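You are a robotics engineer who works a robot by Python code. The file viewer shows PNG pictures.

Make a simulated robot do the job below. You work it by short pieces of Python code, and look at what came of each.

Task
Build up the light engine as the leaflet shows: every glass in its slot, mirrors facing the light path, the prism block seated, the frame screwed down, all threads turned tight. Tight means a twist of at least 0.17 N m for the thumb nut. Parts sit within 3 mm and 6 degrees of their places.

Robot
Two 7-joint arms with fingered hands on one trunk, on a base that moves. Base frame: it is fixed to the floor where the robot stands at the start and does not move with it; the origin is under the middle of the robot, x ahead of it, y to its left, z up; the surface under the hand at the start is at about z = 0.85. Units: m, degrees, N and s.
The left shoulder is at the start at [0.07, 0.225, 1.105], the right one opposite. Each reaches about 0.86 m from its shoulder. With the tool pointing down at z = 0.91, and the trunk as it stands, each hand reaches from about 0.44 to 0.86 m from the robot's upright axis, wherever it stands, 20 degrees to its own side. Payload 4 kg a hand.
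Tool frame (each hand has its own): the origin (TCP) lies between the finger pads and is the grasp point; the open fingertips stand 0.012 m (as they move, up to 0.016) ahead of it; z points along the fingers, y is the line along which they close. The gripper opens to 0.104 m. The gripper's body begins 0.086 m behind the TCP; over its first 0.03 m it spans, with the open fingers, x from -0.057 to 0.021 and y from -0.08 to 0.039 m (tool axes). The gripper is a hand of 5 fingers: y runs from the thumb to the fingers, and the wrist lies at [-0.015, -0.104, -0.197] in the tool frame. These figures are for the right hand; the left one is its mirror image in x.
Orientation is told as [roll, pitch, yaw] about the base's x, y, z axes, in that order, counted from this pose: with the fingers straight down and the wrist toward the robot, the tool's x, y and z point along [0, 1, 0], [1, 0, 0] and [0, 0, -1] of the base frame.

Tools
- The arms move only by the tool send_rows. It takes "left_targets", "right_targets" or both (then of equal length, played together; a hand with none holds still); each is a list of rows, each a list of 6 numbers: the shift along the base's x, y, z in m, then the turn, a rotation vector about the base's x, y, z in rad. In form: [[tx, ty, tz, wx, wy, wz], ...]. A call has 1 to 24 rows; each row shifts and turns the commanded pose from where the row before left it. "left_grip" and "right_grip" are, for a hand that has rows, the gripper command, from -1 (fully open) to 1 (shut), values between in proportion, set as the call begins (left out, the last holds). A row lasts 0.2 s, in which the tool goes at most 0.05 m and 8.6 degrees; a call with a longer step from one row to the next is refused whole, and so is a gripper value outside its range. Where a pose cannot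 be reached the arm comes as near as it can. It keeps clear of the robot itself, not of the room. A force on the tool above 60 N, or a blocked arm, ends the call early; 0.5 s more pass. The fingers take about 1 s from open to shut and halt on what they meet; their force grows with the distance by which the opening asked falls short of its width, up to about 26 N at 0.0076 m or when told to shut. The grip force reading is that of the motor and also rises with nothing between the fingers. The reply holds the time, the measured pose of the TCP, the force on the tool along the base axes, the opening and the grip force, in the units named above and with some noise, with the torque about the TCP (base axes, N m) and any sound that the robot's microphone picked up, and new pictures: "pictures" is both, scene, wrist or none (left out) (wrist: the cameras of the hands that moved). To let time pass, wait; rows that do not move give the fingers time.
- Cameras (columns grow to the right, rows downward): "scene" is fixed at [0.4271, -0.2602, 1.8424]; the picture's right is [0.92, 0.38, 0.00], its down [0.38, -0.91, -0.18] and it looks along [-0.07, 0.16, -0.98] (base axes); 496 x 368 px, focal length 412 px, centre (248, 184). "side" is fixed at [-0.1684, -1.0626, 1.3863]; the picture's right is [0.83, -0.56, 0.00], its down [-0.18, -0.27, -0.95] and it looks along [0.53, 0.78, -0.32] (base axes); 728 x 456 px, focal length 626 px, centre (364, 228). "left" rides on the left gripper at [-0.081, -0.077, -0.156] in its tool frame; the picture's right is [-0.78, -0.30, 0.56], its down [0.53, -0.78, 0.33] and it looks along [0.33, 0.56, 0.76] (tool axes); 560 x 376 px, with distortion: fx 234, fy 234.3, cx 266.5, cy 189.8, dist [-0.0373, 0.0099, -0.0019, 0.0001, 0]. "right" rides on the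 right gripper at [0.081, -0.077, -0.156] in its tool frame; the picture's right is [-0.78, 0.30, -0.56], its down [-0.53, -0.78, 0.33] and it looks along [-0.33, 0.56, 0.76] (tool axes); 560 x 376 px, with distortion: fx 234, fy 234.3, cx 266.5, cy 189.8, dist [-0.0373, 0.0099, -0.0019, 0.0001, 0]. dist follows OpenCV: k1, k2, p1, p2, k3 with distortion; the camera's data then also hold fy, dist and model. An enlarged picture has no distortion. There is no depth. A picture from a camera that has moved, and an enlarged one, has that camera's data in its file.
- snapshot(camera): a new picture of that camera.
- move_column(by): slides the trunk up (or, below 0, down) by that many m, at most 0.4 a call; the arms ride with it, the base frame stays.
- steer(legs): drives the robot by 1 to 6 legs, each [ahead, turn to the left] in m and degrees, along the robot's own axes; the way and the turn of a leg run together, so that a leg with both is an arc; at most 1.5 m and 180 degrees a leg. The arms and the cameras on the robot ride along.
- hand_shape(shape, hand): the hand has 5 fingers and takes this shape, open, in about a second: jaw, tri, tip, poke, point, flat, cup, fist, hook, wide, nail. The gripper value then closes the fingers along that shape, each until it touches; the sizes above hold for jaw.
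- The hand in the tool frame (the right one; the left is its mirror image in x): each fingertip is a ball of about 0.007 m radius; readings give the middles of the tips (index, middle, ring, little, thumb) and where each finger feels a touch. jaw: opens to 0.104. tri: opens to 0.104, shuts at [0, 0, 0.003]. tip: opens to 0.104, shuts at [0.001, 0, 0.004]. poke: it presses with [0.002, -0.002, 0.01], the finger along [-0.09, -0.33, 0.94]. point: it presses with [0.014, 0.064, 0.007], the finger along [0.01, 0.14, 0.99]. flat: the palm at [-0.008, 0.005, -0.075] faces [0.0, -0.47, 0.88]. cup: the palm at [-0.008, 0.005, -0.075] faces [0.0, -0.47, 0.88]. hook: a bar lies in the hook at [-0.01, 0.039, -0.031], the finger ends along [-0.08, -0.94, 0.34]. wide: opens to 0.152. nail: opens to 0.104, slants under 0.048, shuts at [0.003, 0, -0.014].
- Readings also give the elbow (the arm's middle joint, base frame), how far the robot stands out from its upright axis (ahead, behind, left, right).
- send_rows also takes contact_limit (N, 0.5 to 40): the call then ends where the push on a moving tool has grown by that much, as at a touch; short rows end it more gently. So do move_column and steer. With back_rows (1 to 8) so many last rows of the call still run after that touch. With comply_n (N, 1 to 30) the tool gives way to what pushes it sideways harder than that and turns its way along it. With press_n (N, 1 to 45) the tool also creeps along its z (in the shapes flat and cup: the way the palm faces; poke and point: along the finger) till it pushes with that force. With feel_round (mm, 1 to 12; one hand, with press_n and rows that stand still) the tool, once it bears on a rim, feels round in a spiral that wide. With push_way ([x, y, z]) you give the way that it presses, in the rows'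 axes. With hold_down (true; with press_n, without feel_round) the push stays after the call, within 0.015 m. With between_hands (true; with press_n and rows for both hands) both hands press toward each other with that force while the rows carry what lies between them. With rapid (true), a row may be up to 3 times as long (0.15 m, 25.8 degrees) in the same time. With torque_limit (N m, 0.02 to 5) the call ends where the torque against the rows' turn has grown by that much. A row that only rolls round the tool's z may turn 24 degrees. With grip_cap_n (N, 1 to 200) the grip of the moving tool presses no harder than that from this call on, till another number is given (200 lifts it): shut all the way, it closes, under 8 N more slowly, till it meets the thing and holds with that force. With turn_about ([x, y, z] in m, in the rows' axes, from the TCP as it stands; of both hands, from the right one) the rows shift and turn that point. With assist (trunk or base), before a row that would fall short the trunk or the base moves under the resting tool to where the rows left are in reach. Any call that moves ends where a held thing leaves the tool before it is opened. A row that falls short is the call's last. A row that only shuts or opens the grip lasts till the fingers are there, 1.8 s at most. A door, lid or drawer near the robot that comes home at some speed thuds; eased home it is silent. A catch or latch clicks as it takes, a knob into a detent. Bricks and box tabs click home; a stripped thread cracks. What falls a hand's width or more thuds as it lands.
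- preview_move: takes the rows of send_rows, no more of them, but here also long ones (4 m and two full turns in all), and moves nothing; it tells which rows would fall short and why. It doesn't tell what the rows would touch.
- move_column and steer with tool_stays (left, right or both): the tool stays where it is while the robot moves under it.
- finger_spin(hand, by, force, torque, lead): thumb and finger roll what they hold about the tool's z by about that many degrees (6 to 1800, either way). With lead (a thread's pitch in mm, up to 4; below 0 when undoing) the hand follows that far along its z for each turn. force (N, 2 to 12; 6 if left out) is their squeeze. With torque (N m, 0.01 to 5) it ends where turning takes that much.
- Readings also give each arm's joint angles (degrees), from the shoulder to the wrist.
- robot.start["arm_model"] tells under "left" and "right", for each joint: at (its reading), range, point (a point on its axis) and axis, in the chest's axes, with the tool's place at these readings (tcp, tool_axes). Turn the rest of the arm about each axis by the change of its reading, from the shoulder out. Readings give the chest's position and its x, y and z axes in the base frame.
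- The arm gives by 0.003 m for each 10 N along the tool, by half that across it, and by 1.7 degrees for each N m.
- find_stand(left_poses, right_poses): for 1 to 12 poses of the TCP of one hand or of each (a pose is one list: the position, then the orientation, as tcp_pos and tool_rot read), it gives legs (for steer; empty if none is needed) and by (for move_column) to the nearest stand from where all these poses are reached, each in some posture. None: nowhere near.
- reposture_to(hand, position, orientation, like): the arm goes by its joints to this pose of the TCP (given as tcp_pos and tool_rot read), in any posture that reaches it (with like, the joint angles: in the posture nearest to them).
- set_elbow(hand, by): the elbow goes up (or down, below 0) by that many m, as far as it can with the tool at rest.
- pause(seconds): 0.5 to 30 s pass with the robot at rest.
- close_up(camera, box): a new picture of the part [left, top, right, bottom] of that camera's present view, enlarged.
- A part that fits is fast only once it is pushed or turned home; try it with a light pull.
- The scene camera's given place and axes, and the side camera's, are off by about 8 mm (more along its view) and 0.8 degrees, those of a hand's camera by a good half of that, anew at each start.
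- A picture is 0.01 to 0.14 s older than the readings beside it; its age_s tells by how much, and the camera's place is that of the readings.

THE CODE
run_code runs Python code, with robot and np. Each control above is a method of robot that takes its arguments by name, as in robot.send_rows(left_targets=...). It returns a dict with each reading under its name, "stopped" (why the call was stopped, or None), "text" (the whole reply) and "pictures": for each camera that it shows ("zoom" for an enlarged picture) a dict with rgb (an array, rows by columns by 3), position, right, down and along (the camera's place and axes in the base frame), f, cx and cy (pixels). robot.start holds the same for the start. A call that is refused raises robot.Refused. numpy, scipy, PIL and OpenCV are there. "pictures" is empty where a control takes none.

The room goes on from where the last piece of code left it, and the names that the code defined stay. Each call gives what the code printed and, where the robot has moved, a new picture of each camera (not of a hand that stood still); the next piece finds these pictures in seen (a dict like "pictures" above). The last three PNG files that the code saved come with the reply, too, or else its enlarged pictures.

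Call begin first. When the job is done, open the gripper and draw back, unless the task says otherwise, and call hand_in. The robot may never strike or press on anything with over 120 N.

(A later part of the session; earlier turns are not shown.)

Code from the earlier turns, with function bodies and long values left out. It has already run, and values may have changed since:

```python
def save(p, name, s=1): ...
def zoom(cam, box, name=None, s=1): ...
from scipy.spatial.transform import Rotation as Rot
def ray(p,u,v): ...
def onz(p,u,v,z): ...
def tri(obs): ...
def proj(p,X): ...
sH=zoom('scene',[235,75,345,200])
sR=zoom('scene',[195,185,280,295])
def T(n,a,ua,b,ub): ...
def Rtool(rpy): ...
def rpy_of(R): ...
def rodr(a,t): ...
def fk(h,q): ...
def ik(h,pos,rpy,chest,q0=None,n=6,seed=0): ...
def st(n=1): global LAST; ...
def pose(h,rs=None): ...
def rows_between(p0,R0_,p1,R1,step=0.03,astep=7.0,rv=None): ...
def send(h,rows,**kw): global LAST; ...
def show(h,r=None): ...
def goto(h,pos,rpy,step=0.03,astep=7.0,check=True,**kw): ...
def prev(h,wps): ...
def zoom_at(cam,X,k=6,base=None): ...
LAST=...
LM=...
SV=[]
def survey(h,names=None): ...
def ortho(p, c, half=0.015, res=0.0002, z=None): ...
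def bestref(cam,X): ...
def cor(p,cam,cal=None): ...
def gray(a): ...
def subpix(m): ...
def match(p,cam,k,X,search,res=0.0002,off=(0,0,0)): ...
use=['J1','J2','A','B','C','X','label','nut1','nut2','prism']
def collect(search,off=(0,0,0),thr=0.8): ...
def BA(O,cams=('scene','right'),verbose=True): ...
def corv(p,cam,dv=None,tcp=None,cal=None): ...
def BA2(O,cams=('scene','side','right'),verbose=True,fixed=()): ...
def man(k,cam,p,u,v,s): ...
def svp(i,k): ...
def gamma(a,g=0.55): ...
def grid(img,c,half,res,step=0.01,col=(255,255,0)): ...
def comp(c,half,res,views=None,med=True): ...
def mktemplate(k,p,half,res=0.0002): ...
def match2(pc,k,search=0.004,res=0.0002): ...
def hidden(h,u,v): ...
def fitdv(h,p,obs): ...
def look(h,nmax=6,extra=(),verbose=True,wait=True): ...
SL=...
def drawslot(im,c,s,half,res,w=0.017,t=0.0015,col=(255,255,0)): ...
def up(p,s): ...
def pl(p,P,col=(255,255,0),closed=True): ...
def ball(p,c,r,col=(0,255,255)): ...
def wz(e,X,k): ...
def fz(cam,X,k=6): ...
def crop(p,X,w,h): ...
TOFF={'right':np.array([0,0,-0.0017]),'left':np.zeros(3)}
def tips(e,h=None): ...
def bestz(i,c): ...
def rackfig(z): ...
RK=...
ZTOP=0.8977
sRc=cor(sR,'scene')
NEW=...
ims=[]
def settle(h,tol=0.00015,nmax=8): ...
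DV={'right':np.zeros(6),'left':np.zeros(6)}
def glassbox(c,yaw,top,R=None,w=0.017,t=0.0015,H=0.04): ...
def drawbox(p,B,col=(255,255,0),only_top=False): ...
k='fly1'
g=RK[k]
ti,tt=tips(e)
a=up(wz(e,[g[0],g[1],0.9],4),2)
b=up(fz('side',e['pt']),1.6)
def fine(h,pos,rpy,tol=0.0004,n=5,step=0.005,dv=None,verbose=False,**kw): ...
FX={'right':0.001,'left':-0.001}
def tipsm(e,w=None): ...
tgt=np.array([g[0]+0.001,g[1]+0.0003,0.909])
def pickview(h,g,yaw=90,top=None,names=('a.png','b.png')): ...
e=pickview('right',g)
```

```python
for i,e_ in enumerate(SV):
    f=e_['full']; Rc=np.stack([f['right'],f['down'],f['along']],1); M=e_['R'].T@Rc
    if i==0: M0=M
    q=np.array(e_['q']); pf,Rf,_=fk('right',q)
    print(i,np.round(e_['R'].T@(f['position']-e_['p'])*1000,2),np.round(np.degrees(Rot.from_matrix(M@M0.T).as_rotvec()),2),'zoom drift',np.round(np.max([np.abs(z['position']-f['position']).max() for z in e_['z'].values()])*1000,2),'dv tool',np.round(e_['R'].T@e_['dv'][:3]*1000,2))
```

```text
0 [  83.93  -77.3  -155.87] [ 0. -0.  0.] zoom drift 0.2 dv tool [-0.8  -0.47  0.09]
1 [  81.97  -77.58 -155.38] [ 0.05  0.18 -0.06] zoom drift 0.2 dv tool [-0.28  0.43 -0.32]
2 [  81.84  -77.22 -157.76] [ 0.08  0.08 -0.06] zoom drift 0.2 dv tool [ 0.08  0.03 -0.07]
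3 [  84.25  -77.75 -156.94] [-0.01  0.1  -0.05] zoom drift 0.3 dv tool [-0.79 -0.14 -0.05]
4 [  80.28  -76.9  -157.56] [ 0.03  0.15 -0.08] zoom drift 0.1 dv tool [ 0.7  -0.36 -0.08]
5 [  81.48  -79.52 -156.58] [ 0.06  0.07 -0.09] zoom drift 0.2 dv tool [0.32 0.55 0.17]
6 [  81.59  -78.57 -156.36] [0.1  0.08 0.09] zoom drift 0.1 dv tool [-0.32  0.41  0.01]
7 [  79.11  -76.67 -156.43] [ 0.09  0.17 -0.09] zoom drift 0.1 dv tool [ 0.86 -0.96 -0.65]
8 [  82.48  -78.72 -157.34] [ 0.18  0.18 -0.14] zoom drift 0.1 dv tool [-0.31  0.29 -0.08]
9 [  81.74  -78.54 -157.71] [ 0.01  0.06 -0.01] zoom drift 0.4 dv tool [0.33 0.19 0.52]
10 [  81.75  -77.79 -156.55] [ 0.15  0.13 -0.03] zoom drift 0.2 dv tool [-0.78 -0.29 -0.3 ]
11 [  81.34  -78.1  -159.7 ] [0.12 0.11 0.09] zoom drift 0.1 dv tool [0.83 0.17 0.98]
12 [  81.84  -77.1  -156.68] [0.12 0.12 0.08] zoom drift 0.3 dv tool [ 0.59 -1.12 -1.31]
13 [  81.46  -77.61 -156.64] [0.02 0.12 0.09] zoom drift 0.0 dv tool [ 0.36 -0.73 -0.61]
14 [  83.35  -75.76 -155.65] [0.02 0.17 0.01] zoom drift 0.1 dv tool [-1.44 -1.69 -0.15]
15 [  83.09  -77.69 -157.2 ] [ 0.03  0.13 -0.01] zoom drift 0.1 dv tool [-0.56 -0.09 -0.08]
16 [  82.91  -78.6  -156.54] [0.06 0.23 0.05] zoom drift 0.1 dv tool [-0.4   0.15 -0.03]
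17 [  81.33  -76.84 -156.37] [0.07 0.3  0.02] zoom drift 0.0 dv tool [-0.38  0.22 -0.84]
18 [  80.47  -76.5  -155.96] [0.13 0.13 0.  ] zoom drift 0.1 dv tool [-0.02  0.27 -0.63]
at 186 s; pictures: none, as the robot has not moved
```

```python
OFF={'right':np.array([0.0814,-0.0774,-0.1564]),'left':np.array([-0.0814,-0.0774,-0.1564])}
def camR(f):
    U,_,Vt=np.linalg.svd(np.stack([f['right'],f['down'],f['along']],1)); return U@Vt
MC={'right':Rot.from_matrix([e_['R'].T@camR(e_['full']) for e_ in SV]).mean().as_matrix()}
S_=np.diag([-1.,1,1]); MC['left']=S_@MC['right']@np.diag([-1.,1,1])
print(MC['right'].T, MC['left'].T)
def truepose(e):
    h=e['h']; f=e['full']; Rv=Rot.from_rotvec(e['dv'][3:]).as_matrix()
    zs=list(e['z'].values()) or [f]
    pos=e['p']+Rv@(np.mean([z['position'] for z in zs],0)-e['p'])+e['dv'][:3]
    Rt=Rv@camR(zs[0])@MC[h].T
    e['pt']=pos-Rt@OFF[h]; e['Rt']=Rt
_look=look
TP={}
def look(h,nmax=6,extra=(),verbose=True,wait=True):
    e=_look(h,nmax,extra,False,wait); truepose(e); TP[h]=(e['pt'].copy(),e['Rt'].copy())
    if verbose: print('look',len(SV)-1,h,'true',e['pt'],np.round(rpy_of(e['Rt']),2),'true-read',np.round((e['pt']-e['p'])*1000,1),'dv',np.round(e['dv'][:3]*1000,1),[o[0] for o in e['obs']])
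    return e
def mv(h,pos,rpy=None,step=0.005,astep=5,**kw):
    # open loop from the tracked true pose
    p,R=TP[h]; R1=R if rpy is None else Rtool(rpy)
    r=send(h,rows_between(p,R,pos,R1,step,astep),**kw)
    TP[h]=pose(h) if r['stopped'] else (np.array(pos,float),R1)
    return r['stopped']
for i in (12,13,17,18): truepose(SV[i]); print(i,SV[i]['pt'])
FX['right']=0.0012
e=look('right')
tgt=np.array([g[0]+0.0012,g[1]+0.0003,0.8932])
mv('right',tgt,[0,0,90],step=0.002); print('target',tgt)
e=pickview('right',g)
```

```text
[[-0.7761  0.2961 -0.5568]
 [-0.535  -0.7765  0.3328]
 [-0.3338  0.5562  0.7611]] [[-0.7761 -0.2961  0.5568]
 [ 0.535  -0.7765  0.3328]
 [ 0.3338  0.5562  0.7611]]
12 [0.4445 0.099  0.9757]
13 [0.4448 0.0989 0.9749]
17 [ 0.3548 -0.1891  0.9182]
18 [ 0.3549 -0.1919  0.8941]
look 19 right true [ 0.355  -0.1921  0.8942] [ 0.08 -0.02 90.04] true-read [1.1 0.8 0.2] dv [0.1 0.1 0.7] ['X', 'C', 'label']
target [ 0.3557 -0.1912  0.8932]
look 20 right true [ 0.3559 -0.1915  0.8931] [ 0.15  0.01 89.99] true-read [-1.2  0.3  0.6] dv [0.6 0.  0.5] ['X', 'C', 'label']
at 192 s; pictures: scene, side, a.png, b.png
```

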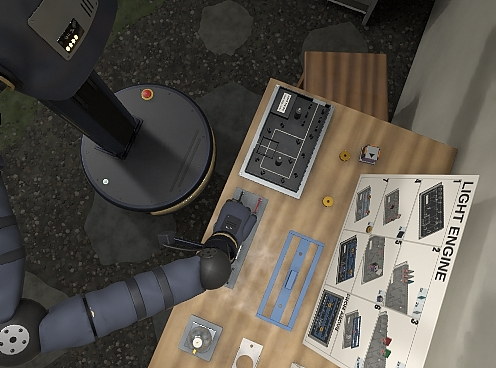

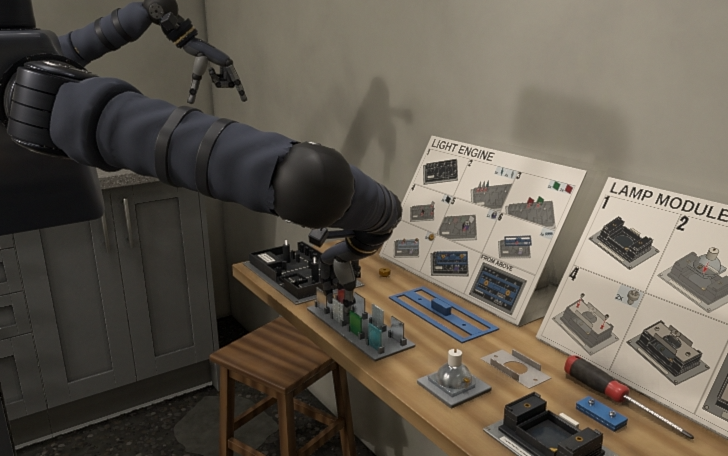

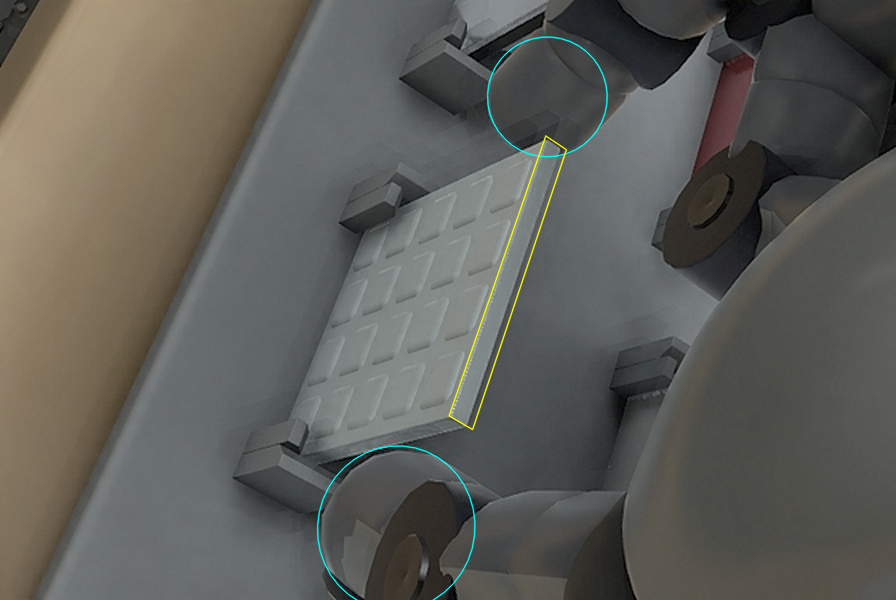

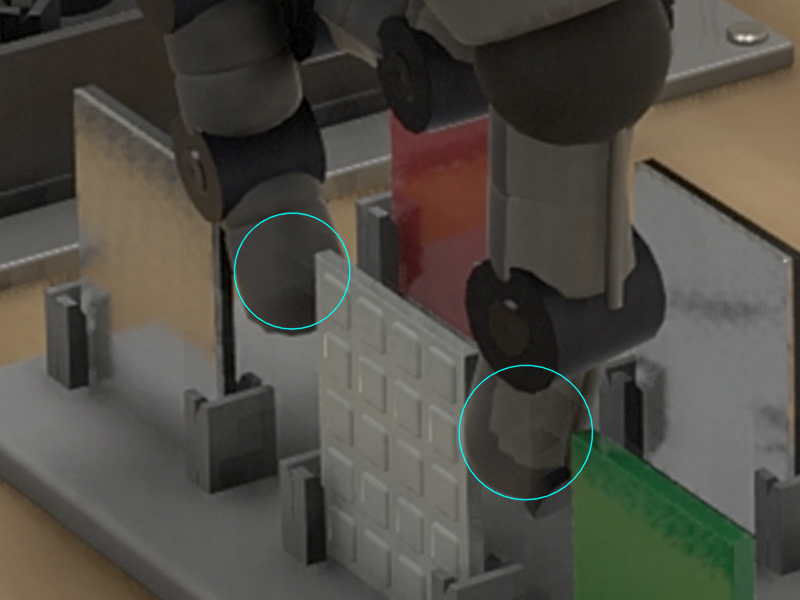

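```python
Z6=[0,0,0,0,0,0]
r=send('right',[Z6]*3,grip=1,grip_cap_n=7); show('right'); print(r['text'][-900:])
send('right',[Z6]*4); show('right')
e=pickview('right',g)
```

```text
right pos [0.3571, -0.1918, 0.8925] rot [0.1, 0.0, 90.0] F [0.0, 0.4, 0.3] T [0.0, 0.0, 0.0] w 0.0287 gf 6.9 q [72, 54, -98, 95, 113, -47, -66] t 195.7
469, 1.2721]
right_tcp_pos: [0.3571, -0.1918, 0.8925]
right_tool_rot: [0.1, 0.0, 90.0]
right_ft_force: [0.0, 0.4, 0.3]
right_mean force: [0.16, 0.0, -0.07]
right_wrist_torque: [0.0, 0.0, 0.0]
right_grip_width: 0.0287
right_finger_force: 6.9
right_shape: tip
right_fingertips: [[0.0004, 0.0207, 0.004], [-0.0087, -0.0044, -0.0547], [-0.0246, -0.0068, -0.0627], [-0.036, -0.0068, -0.0677], [0.0, -0.0232, 0.0025]]
right_touch: [[-0.0001, 0.0177, 0.0038], -, -, -, [-0.0005, -0.0177, 0.0025]]
right_joint angles: [71.7, 54.2, -97.7, 94.8, 113.0, -47.4, -66.1]
right_elbow: [0.1506, -0.4826, 1.2049]
right joints allow a turn about the tool's z of: [30.0, -140.0]
trunk travel left (down, up): [-0.77, 0.17]
robot x, y, heading: [-0.1164, -0.003, -0.1]
stands out: [0.544, 0.27, 0.617, 0.552]
chest position: [-0.1172, 0.0006, 1.274]
chest axes: [[1.0, 0.0, -0.0002], [0.0, 1.0, 0.0], [0.0002, 0.0, 1.0]]
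right pos [0.3571, -0.1918, 0.8925] rot [0.1, 0.0, 90.0] F [1.2, -1.0, -0.8] T [-0.03, -0.05, -0.02] w 0.0287 gf 7.0 q [72, 54, -98, 95, 113, -47, -66] t 196.8
look 21 right true [ 0.3559 -0.1915  0.8931] [ 0.16  0.01 89.99] true-read [-1.2  0.3  0.6] dv [0.6 0.  0.5] ['X', 'C', 'label']
at 199 s; pictures: scene, right, side, a.png, b.png
```

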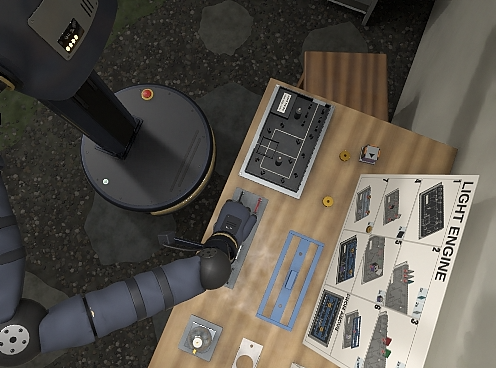

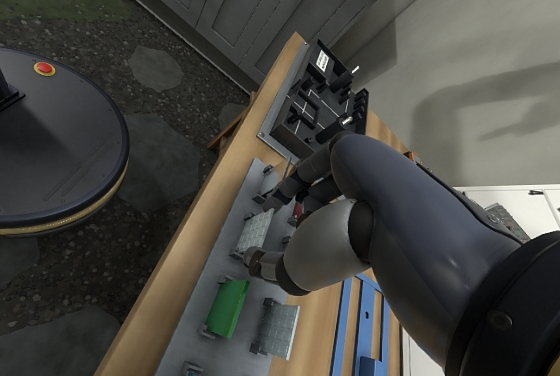

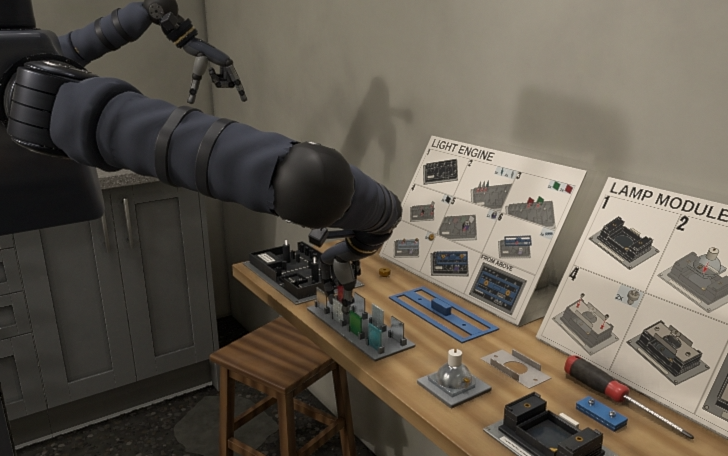

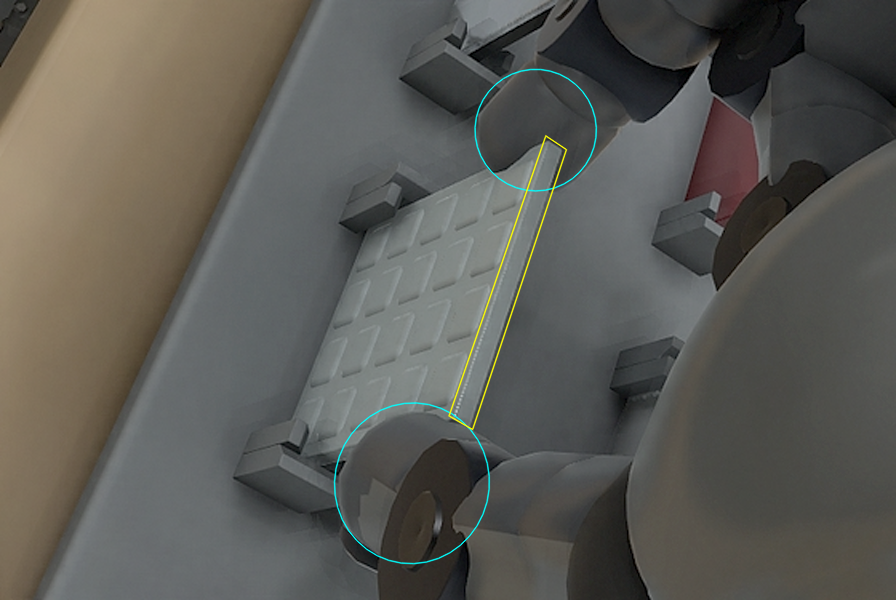

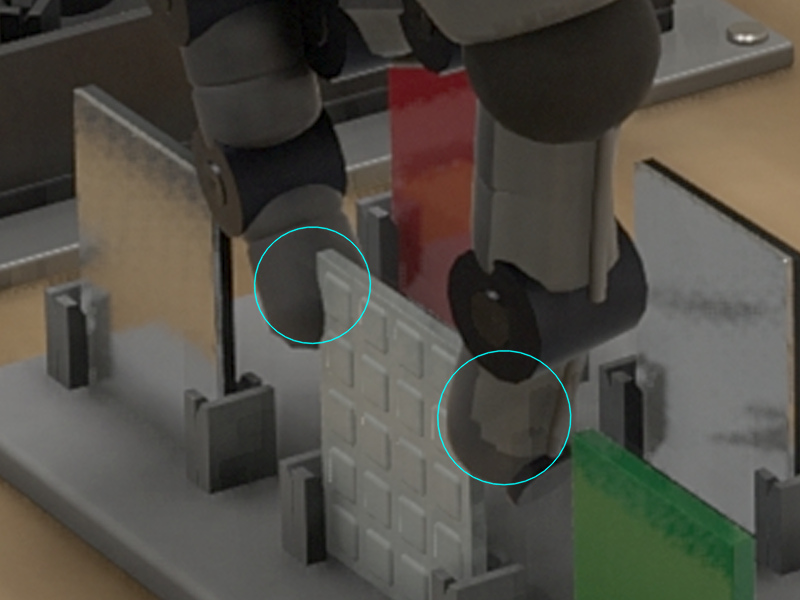

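```python
GB=(glassbox(g,90,ZTOP)-e['pt'])@e['Rt']   # glass corners in the tool frame
print(GB*1000)
p=e['pt'].copy()
mv('right',p+[0,0,0.018],step=0.003,contact_limit=4); show('right')
mv('right',p+[0,0,0.075],step=0.008); show('right')
def heldview(h,GB,slot=None,k=5,name='a.png',side='b.png'):
    e=look(h); B=e['pt']+GB@e['Rt'].T
    print('glass bottom centre',B[4:].mean(0),'top centre',B[:4].mean(0))
    c=B.mean(0) if slot is None else (B.mean(0)+[slot[0],slot[1],0.875])/2
    raw=wz(e,c,k); e['raw']=raw
    a=up(raw,2); a['rgb']=gamma(a['rgb'],0.65); drawbox(a,B)
    if slot is not None: drawbox(a,glassbox(slot,slot[2],0.8795),(0,255,255),True)
    save(a,name)
    if side:
        e['sraw']=fz('side',B.mean(0)); b=crop(up(e['sraw'],2.5),B.mean(0),800,600); b['rgb']=gamma(b['rgb'],0.65); drawbox(b,B); save(b,side)
    return e
e=heldview('right',GB)
```

```text
[[  2.955   17.0229  -4.6062]
 [ -0.045   17.0235  -4.6144]
 [ -0.0515 -16.9765  -4.6061]
 [  2.9485 -16.9771  -4.5979]
 [  2.8458  17.0327  35.3937]
 [ -0.1542  17.0333  35.3855]
 [ -0.1608 -16.9667  35.3938]
 [  2.8392 -16.9673  35.402 ]]
right pos [0.3556, -0.1911, 0.9116] rot [0.1, 0.0, 90.0] F [-1.2, -0.2, 0.8] T [0.0, 0.02, 0.03] w 0.0287 gf 6.7 q [73, 55, -97, 97, 113, -49, -64] t 203.2
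right pos [0.3547, -0.1918, 0.9667] rot [0.1, 0.0, 89.9] F [0.4, 0.6, 0.0] T [-0.01, -0.03, 0.02] w 0.0287 gf 6.7 q [79, 58, -95, 101, 113, -54, -59] t 205.4
look 22 right true [ 0.3554 -0.1913  0.9679] [ 0.11  0.04 89.94] true-read [0.5 0.4 1.3] dv [1.2 0.7 0.7] ['B', 'X', 'C', 'label']
glass bottom centre [ 0.354  -0.1913  0.9325] top centre [ 0.354  -0.1912  0.9725]
at 208 s; pictures: scene, right, side, a.png, b.png
```

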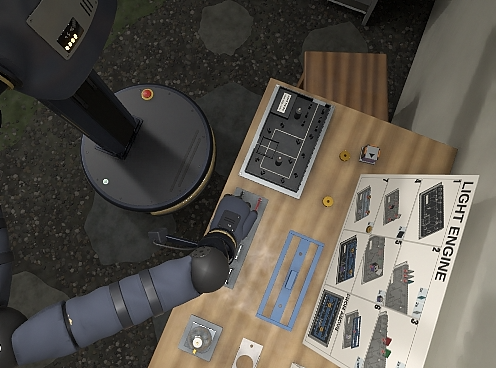

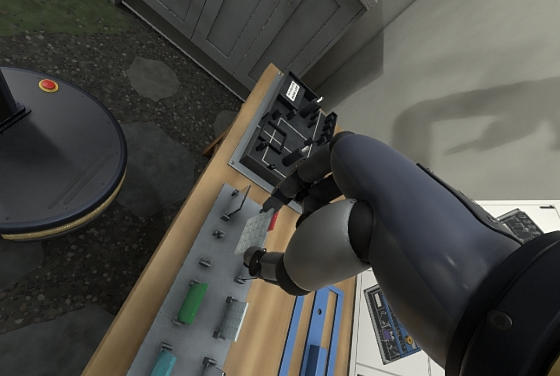

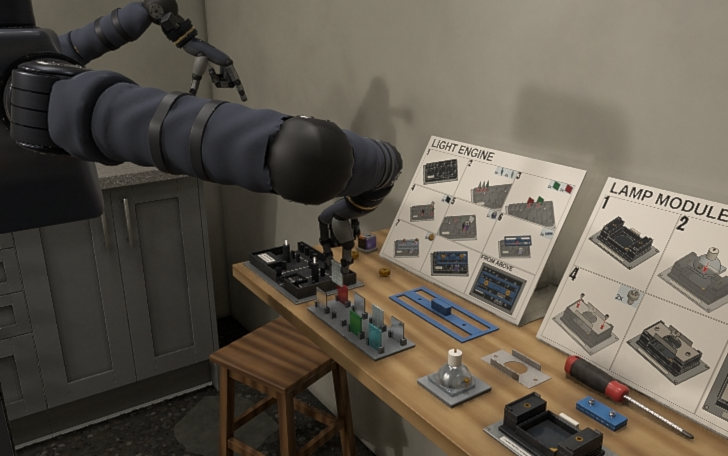

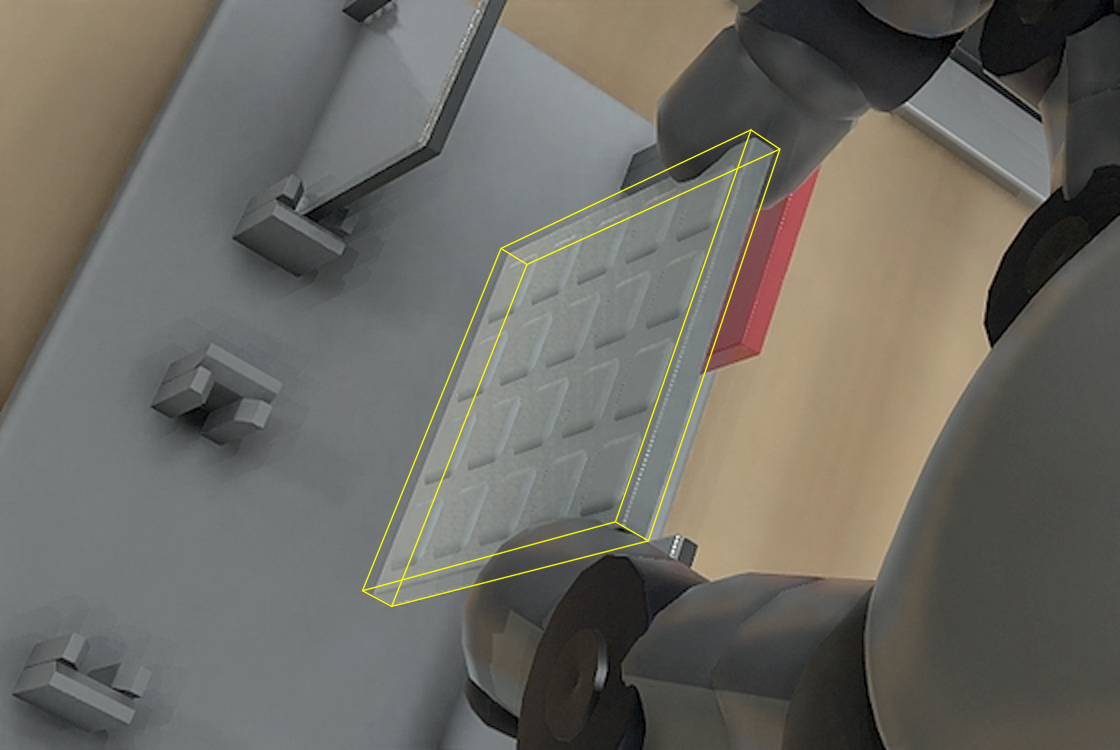

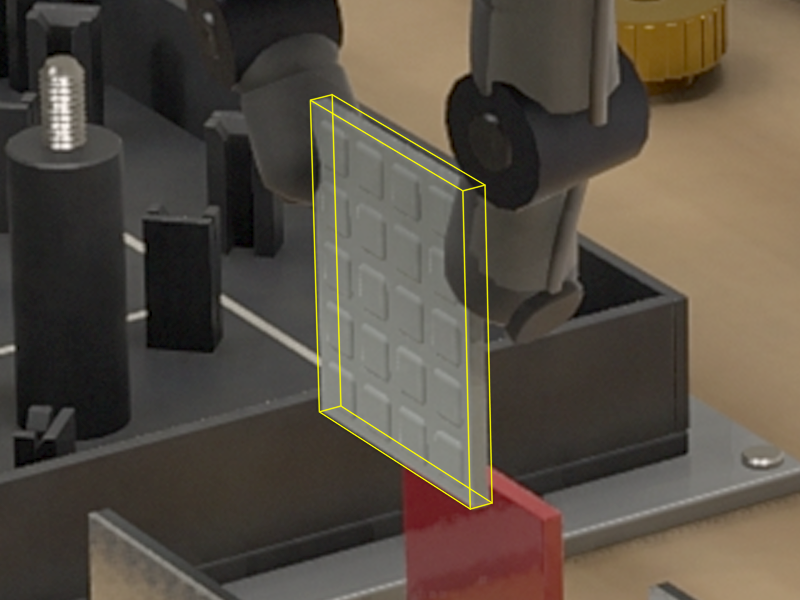

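```python
ZF=0.8597
def place_pose(GB,slot,yaw,zb):
    R=Rtool([0,0,yaw]); return np.array([slot[0],slot[1],zb])-R@GB[4:].mean(0)
slot=SL['s1']
mv('right',[0.41,-0.05,0.985],[0,0,50],step=0.02)
mv('right',place_pose(GB,slot,0,0.935),[0,0,0],step=0.02); show('right')
e=look('right')
mv('right',place_pose(GB,slot,0,0.885),[0,0,0],step=0.005,contact_limit=3); show('right')
e=heldview('right',GB,slot)
```

```text
right pos [0.4468, 0.1463, 0.9691] rot [-0.3, 0.1, -0.2] F [0.1, 0.3, -0.7] T [0.01, 0.0, 0.02] w 0.0287 gf 7.0 q [77, -6, -94, 73, 42, -80, 86] t 215.4
look 23 right true [0.4451 0.1461 0.9682] [-0.45 -0.08 -0.07] true-read [-1.  -1.4 -0.8] dv [ 1.4 -0.9 -0.9] ['label', 'inlet', 'C', 'A']
right pos [0.4452, 0.1478, 0.9207] rot [0.1, 0.4, -0.1] F [0.1, 0.9, -0.1] T [0.0, -0.01, 0.01] w 0.03 gf 6.9 q [70, -7, -93, 69, 35, -77, 85] t 219.6
look 24 right true [0.4449 0.1464 0.9214] [-0.04  0.25 -0.05] true-read [ 0.1 -1.7  0.6] dv [-0.4 -1.5  0.5] ['label', 'inlet', 'A']
glass bottom centre [0.4447 0.1477 0.886 ] top centre [0.4449 0.1479 0.926 ]
at 223 s; pictures: scene, right, side, a.png, b.png
```

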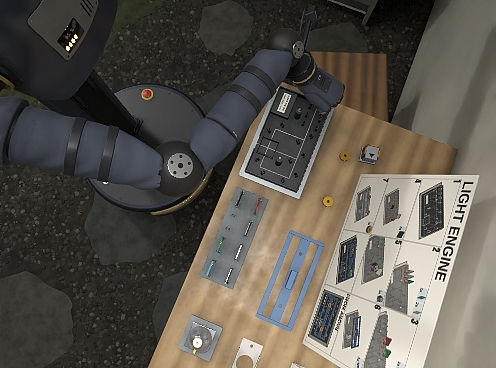

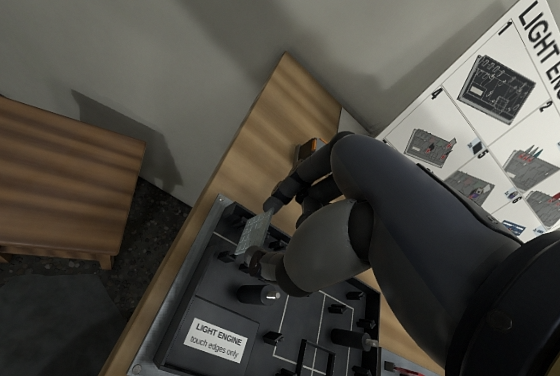

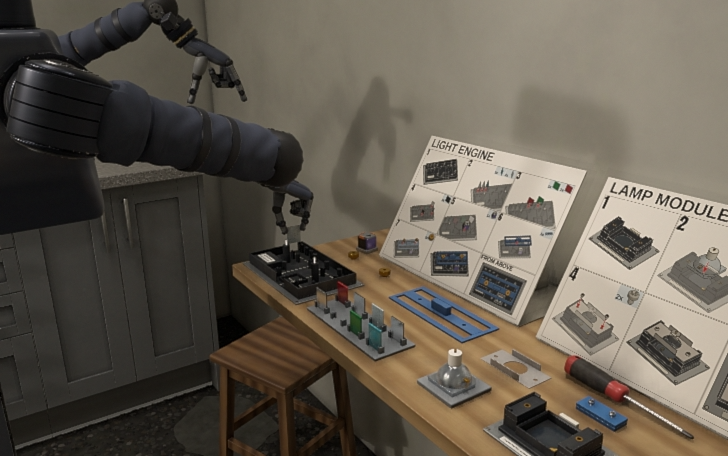

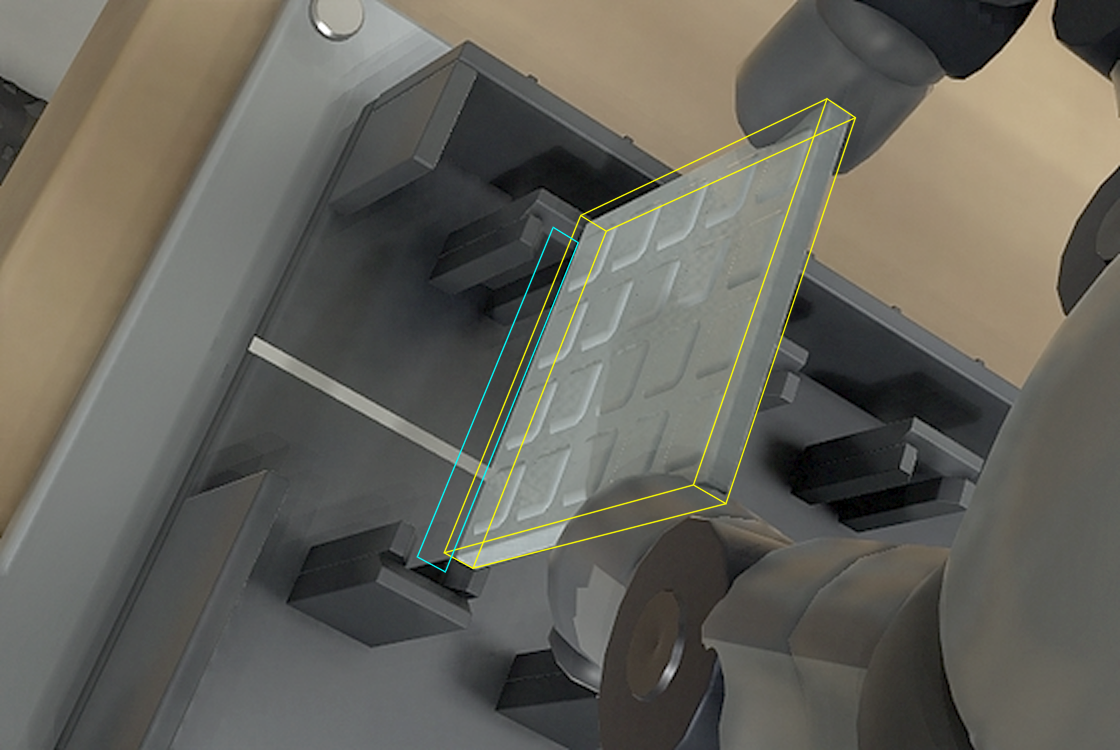

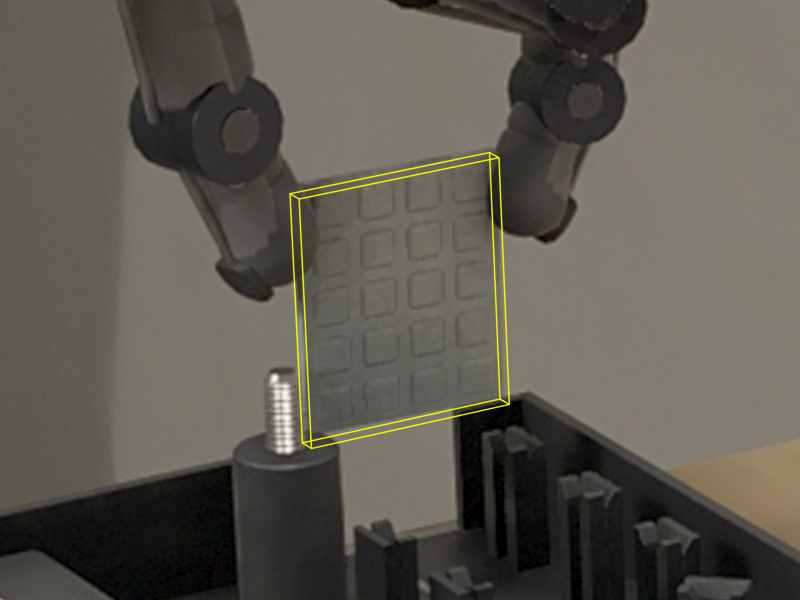

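```python
GB=GB+np.array([0,-0.0003,-0.0002])
def descend(h,GB,slot,yaw,zs,lim=3):
    for zb in zs:
        s=mv(h,place_pose(GB,slot,yaw,zb),[0,0,yaw],step=0.002,contact_limit=lim)
        r=send(h,[Z6]*3) if not s else LAST
        print('zb',zb,'F',r.get(h+'_mean force',r[h+'_ft_force']),'z',r[h+'_tcp_pos'][2],'w',r[h+'_grip_width'],r.get('sound',''))
        if s: return s
descend('right',GB,slot,0,[0.883,0.875,0.867,0.8615])
e=heldview('right',GB,slot)
```

```text
zb 0.883 F [0.13, -0.03, 0.05] z 0.919 w 0.0299 
zb 0.875 F [-0.38, -0.07, 0.01] z 0.91 w 0.0295 
zb 0.867 F [0.27, -0.39, -0.19] z 0.9024 w 0.0295 
zb 0.8615 F [-0.02, -0.01, -0.31] z 0.8956 w 0.0295 
look 25 right true [0.4454 0.1455 0.8967] [ 0.16 -0.16 -0.06] true-read [-1.2 -0.9  1. ] dv [ 0.  -1.2  0.2] ['label', 'inlet', 'A']
glass bottom centre [0.4453 0.147  0.8615] top centre [0.4451 0.1469 0.9015]
at 237 s; pictures: scene, right, side, a.png, b.png
```

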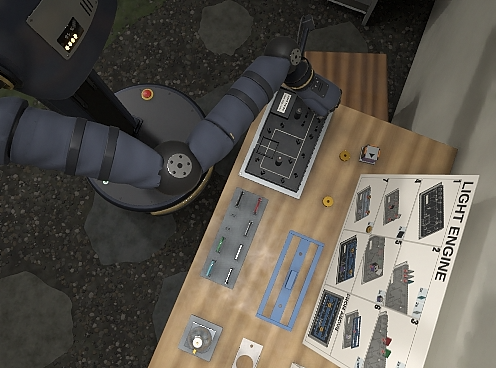

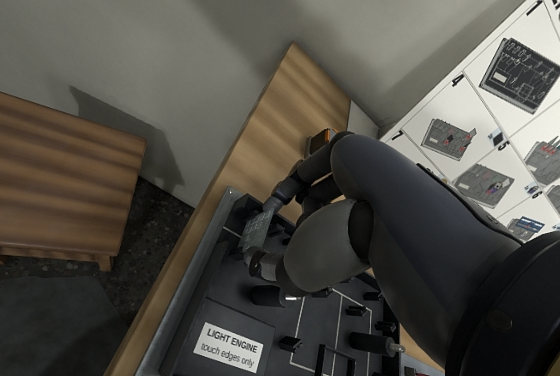

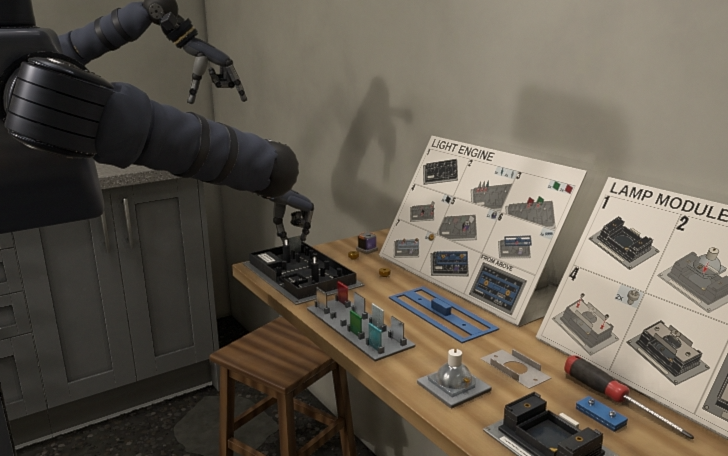

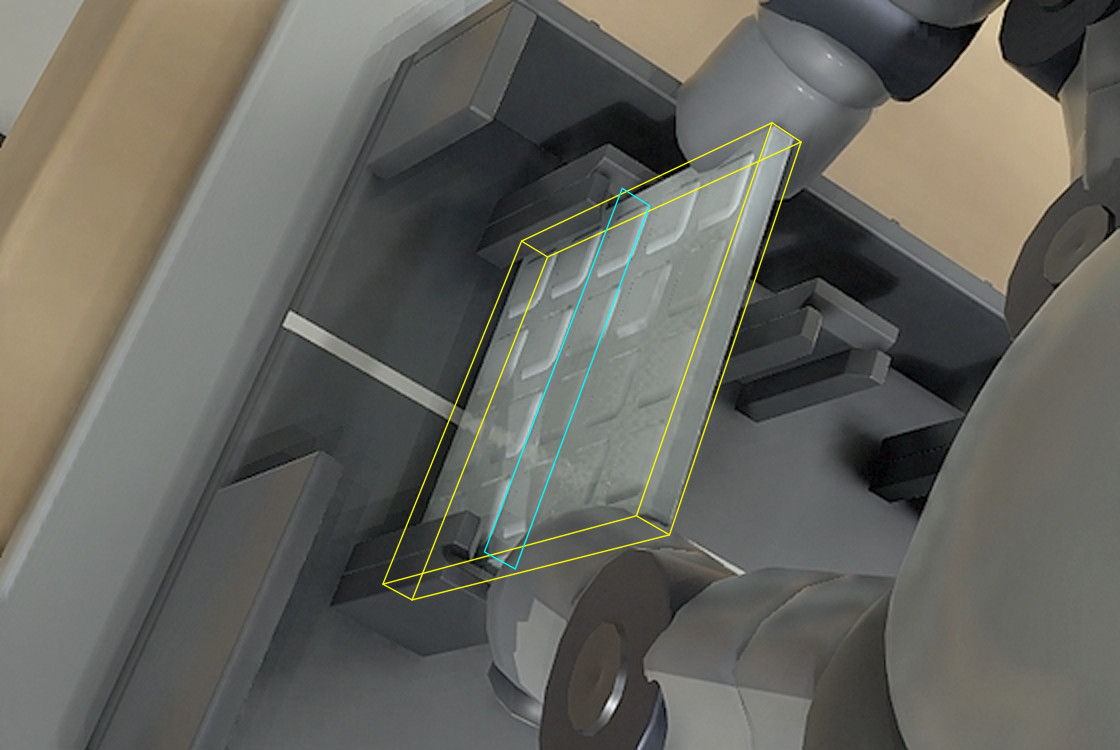

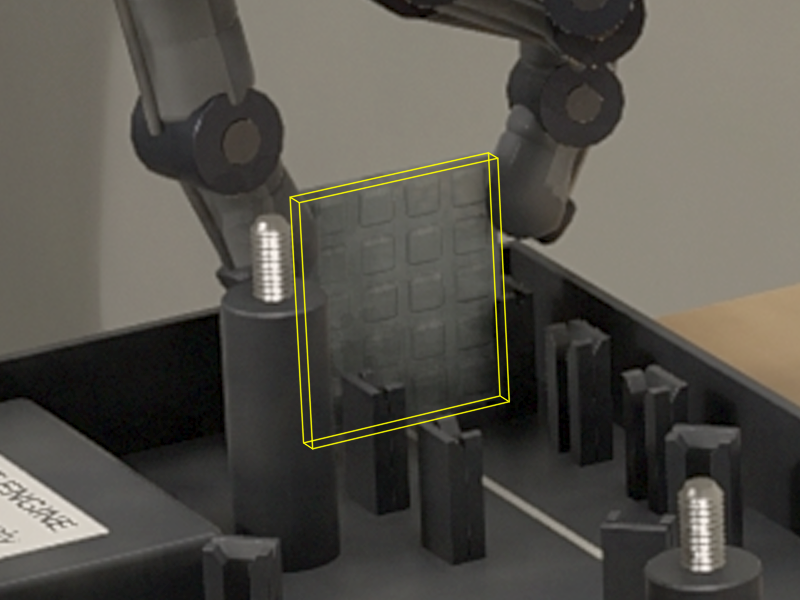

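```python
descend('right',GB,slot,0,[0.8600,0.8592],lim=2)
def release(h,g=0.25,up_=0.975):
    send(h,[Z6]*5,grip=g); show(h)
    p,R=TP[h]
    mv(h,p+[0,0,0.02],step=0.003,contact_limit=3)
    mv(h,[p[0],p[1],up_],step=0.01); show(h)
release('right')
def checkview(h,slots,c=None,k=5):
    e=look(h); c=np.array([np.mean([SL[s][0] for s in slots]),np.mean([SL[s][1] for s in slots]),0.885]) if c is None else c
    a=up(wz(e,c,k),1.7); a['rgb']=gamma(a['rgb'],0.65)
    b=crop(up(fz('side',c),2),c,900,600); b['rgb']=gamma(b['rgb'],0.65)
    for s in slots:
        for q in (a,b): drawbox(q,glassbox(SL[s],SL[s][2],ZF+0.04),only_top=True)
    save(a,'a.png'); save(b,'b.png'); return e
e=checkview('right',['s1'])
```

```text
zb 0.86 F [0.03, 0.0, 0.06] z 0.8952 w 0.0295 
zb 0.8592 F [-0.15, -0.19, 0.52] z 0.8942 w 0.0295 
right pos [0.4452, 0.1458, 0.8941] rot [0.0, 0.3, -0.1] F [0.1, 0.1, 0.2] T [0.02, 0.04, -0.04] w 0.0372 gf 0.1 q [67, -8, -93, 65, 32, -74, 84] t 244.2
right pos [0.4457, 0.1467, 0.9755] rot [0.0, 0.3, -0.1] F [-0.7, -0.2, -0.5] T [-0.01, -0.03, 0.01] w 0.0372 gf 0.0 q [74, -6, -88, 73, 37, -83, 82] t 248.2
look 26 right true [0.445  0.1471 0.9742] [-0.1   0.32 -0.02] true-read [-0.5  0.3 -0.9] dv [ 0.2 -2.1 -0.1] ['label', 'inlet', 'C', 'A']
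at 251 s; pictures: scene, right, side, a.png, b.png
```

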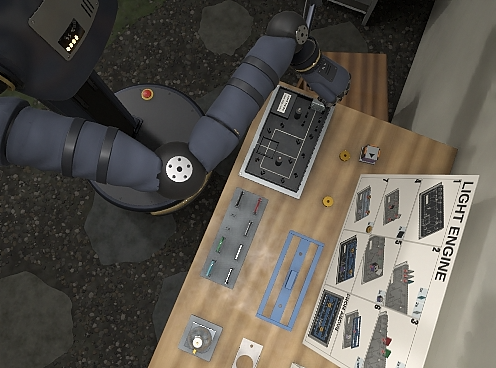

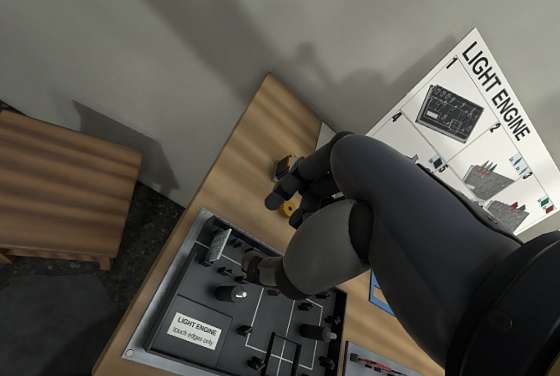

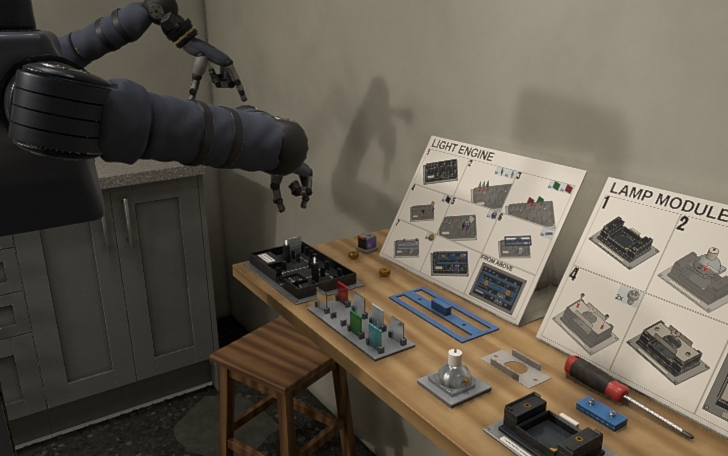

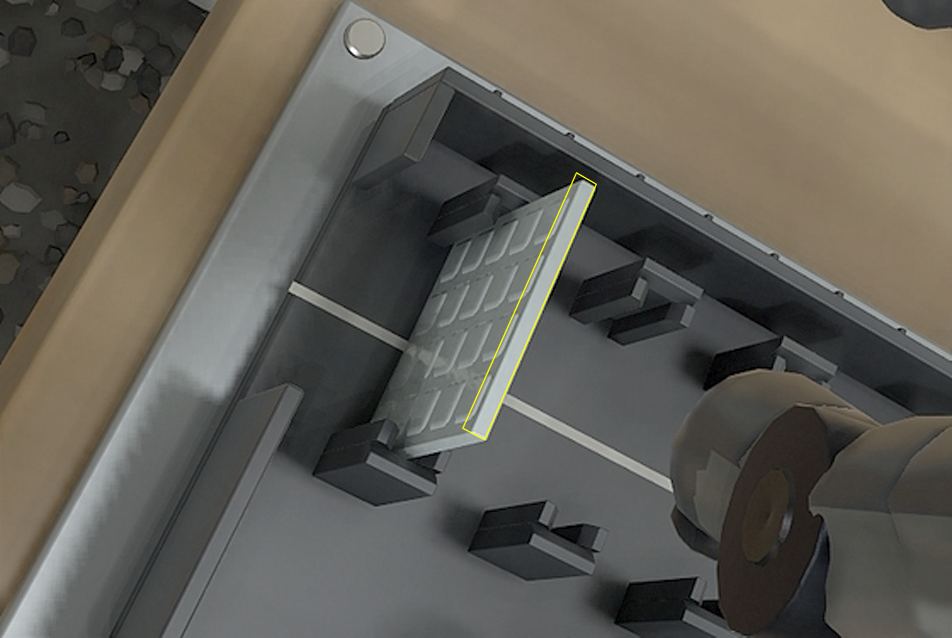

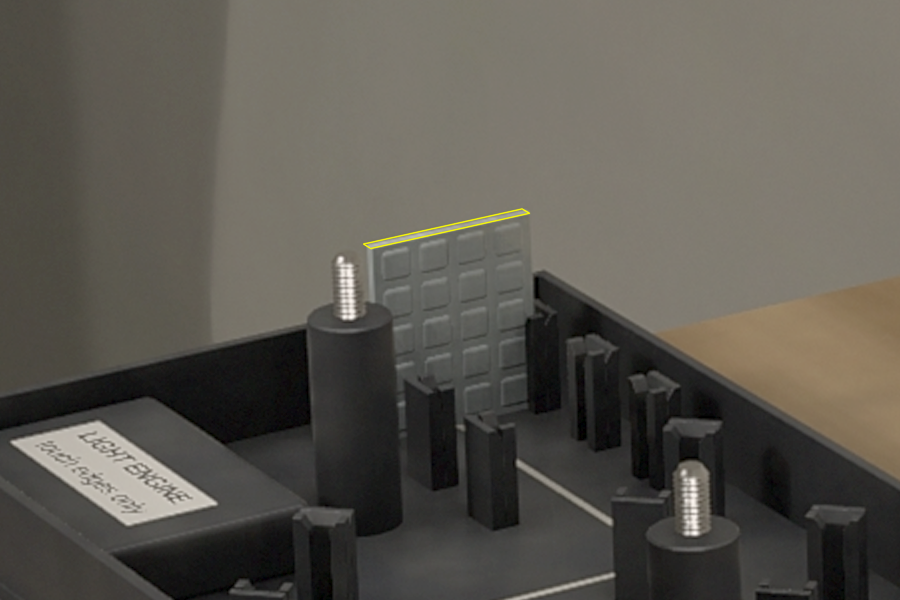

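```python
def approach(h,k,yaw=90,dz=0.0045):
    g=RK[k]; R=Rtool([0,0,yaw]); tgt=np.array([g[0],g[1],ZTOP-dz])-R@np.array([FX[h],-0.0001,0])
    mv(h,tgt+[0,0,0.07],[0,0,yaw],step=0.025,astep=6); look(h)
    mv(h,tgt+[0,0,0.018],[0,0,yaw],step=0.008); look(h)
    s=mv(h,tgt+[0,0,0.014],[0,0,yaw],step=0.002,contact_limit=3)
    if not s: s=mv(h,tgt,[0,0,yaw],step=0.002,contact_limit=3)
    print('target',tgt); show(h)
    return pickview(h,g,yaw),tgt
mv('right',[0.42,-0.02,0.99],[0,0,45],step=0.025)
e,tgt=approach('right','fly2',dz=0.0035)
```

```text
look 27 right true [ 0.4018 -0.2479  0.9658] [-0.01 -0.31 90.1 ] true-read [-0.3  1.8 -0.5] dv [0.5 0.6 0.4] ['B', 'X', 'C', 'label']
look 28 right true [ 0.401  -0.2504  0.9118] [-0.09 -0.29 90.04] true-read [-0.2  0.7  1.1] dv [-0.2  0.1  0.2] ['X', 'C', 'label', 'prism']
target [ 0.4009 -0.2493  0.8942]
right pos [0.4039, -0.2497, 0.8947] rot [-0.2, 0.1, 90.1] F [-0.4, 0.9, 0.0] T [-0.02, 0.01, -0.03] w 0.0372 gf 0.0 q [63, 53, -82, 80, 114, -60, -77] t 267.3
look 29 right true [ 0.4019 -0.2489  0.8942] [-0.27  0.14 90.05] true-read [-1.9  0.8 -0.5] dv [-0.2  0.7 -0.1] ['X', 'C', 'nut1', 'label', 'prism']
at 271 s; pictures: scene, right, side, a.png, b.png
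```

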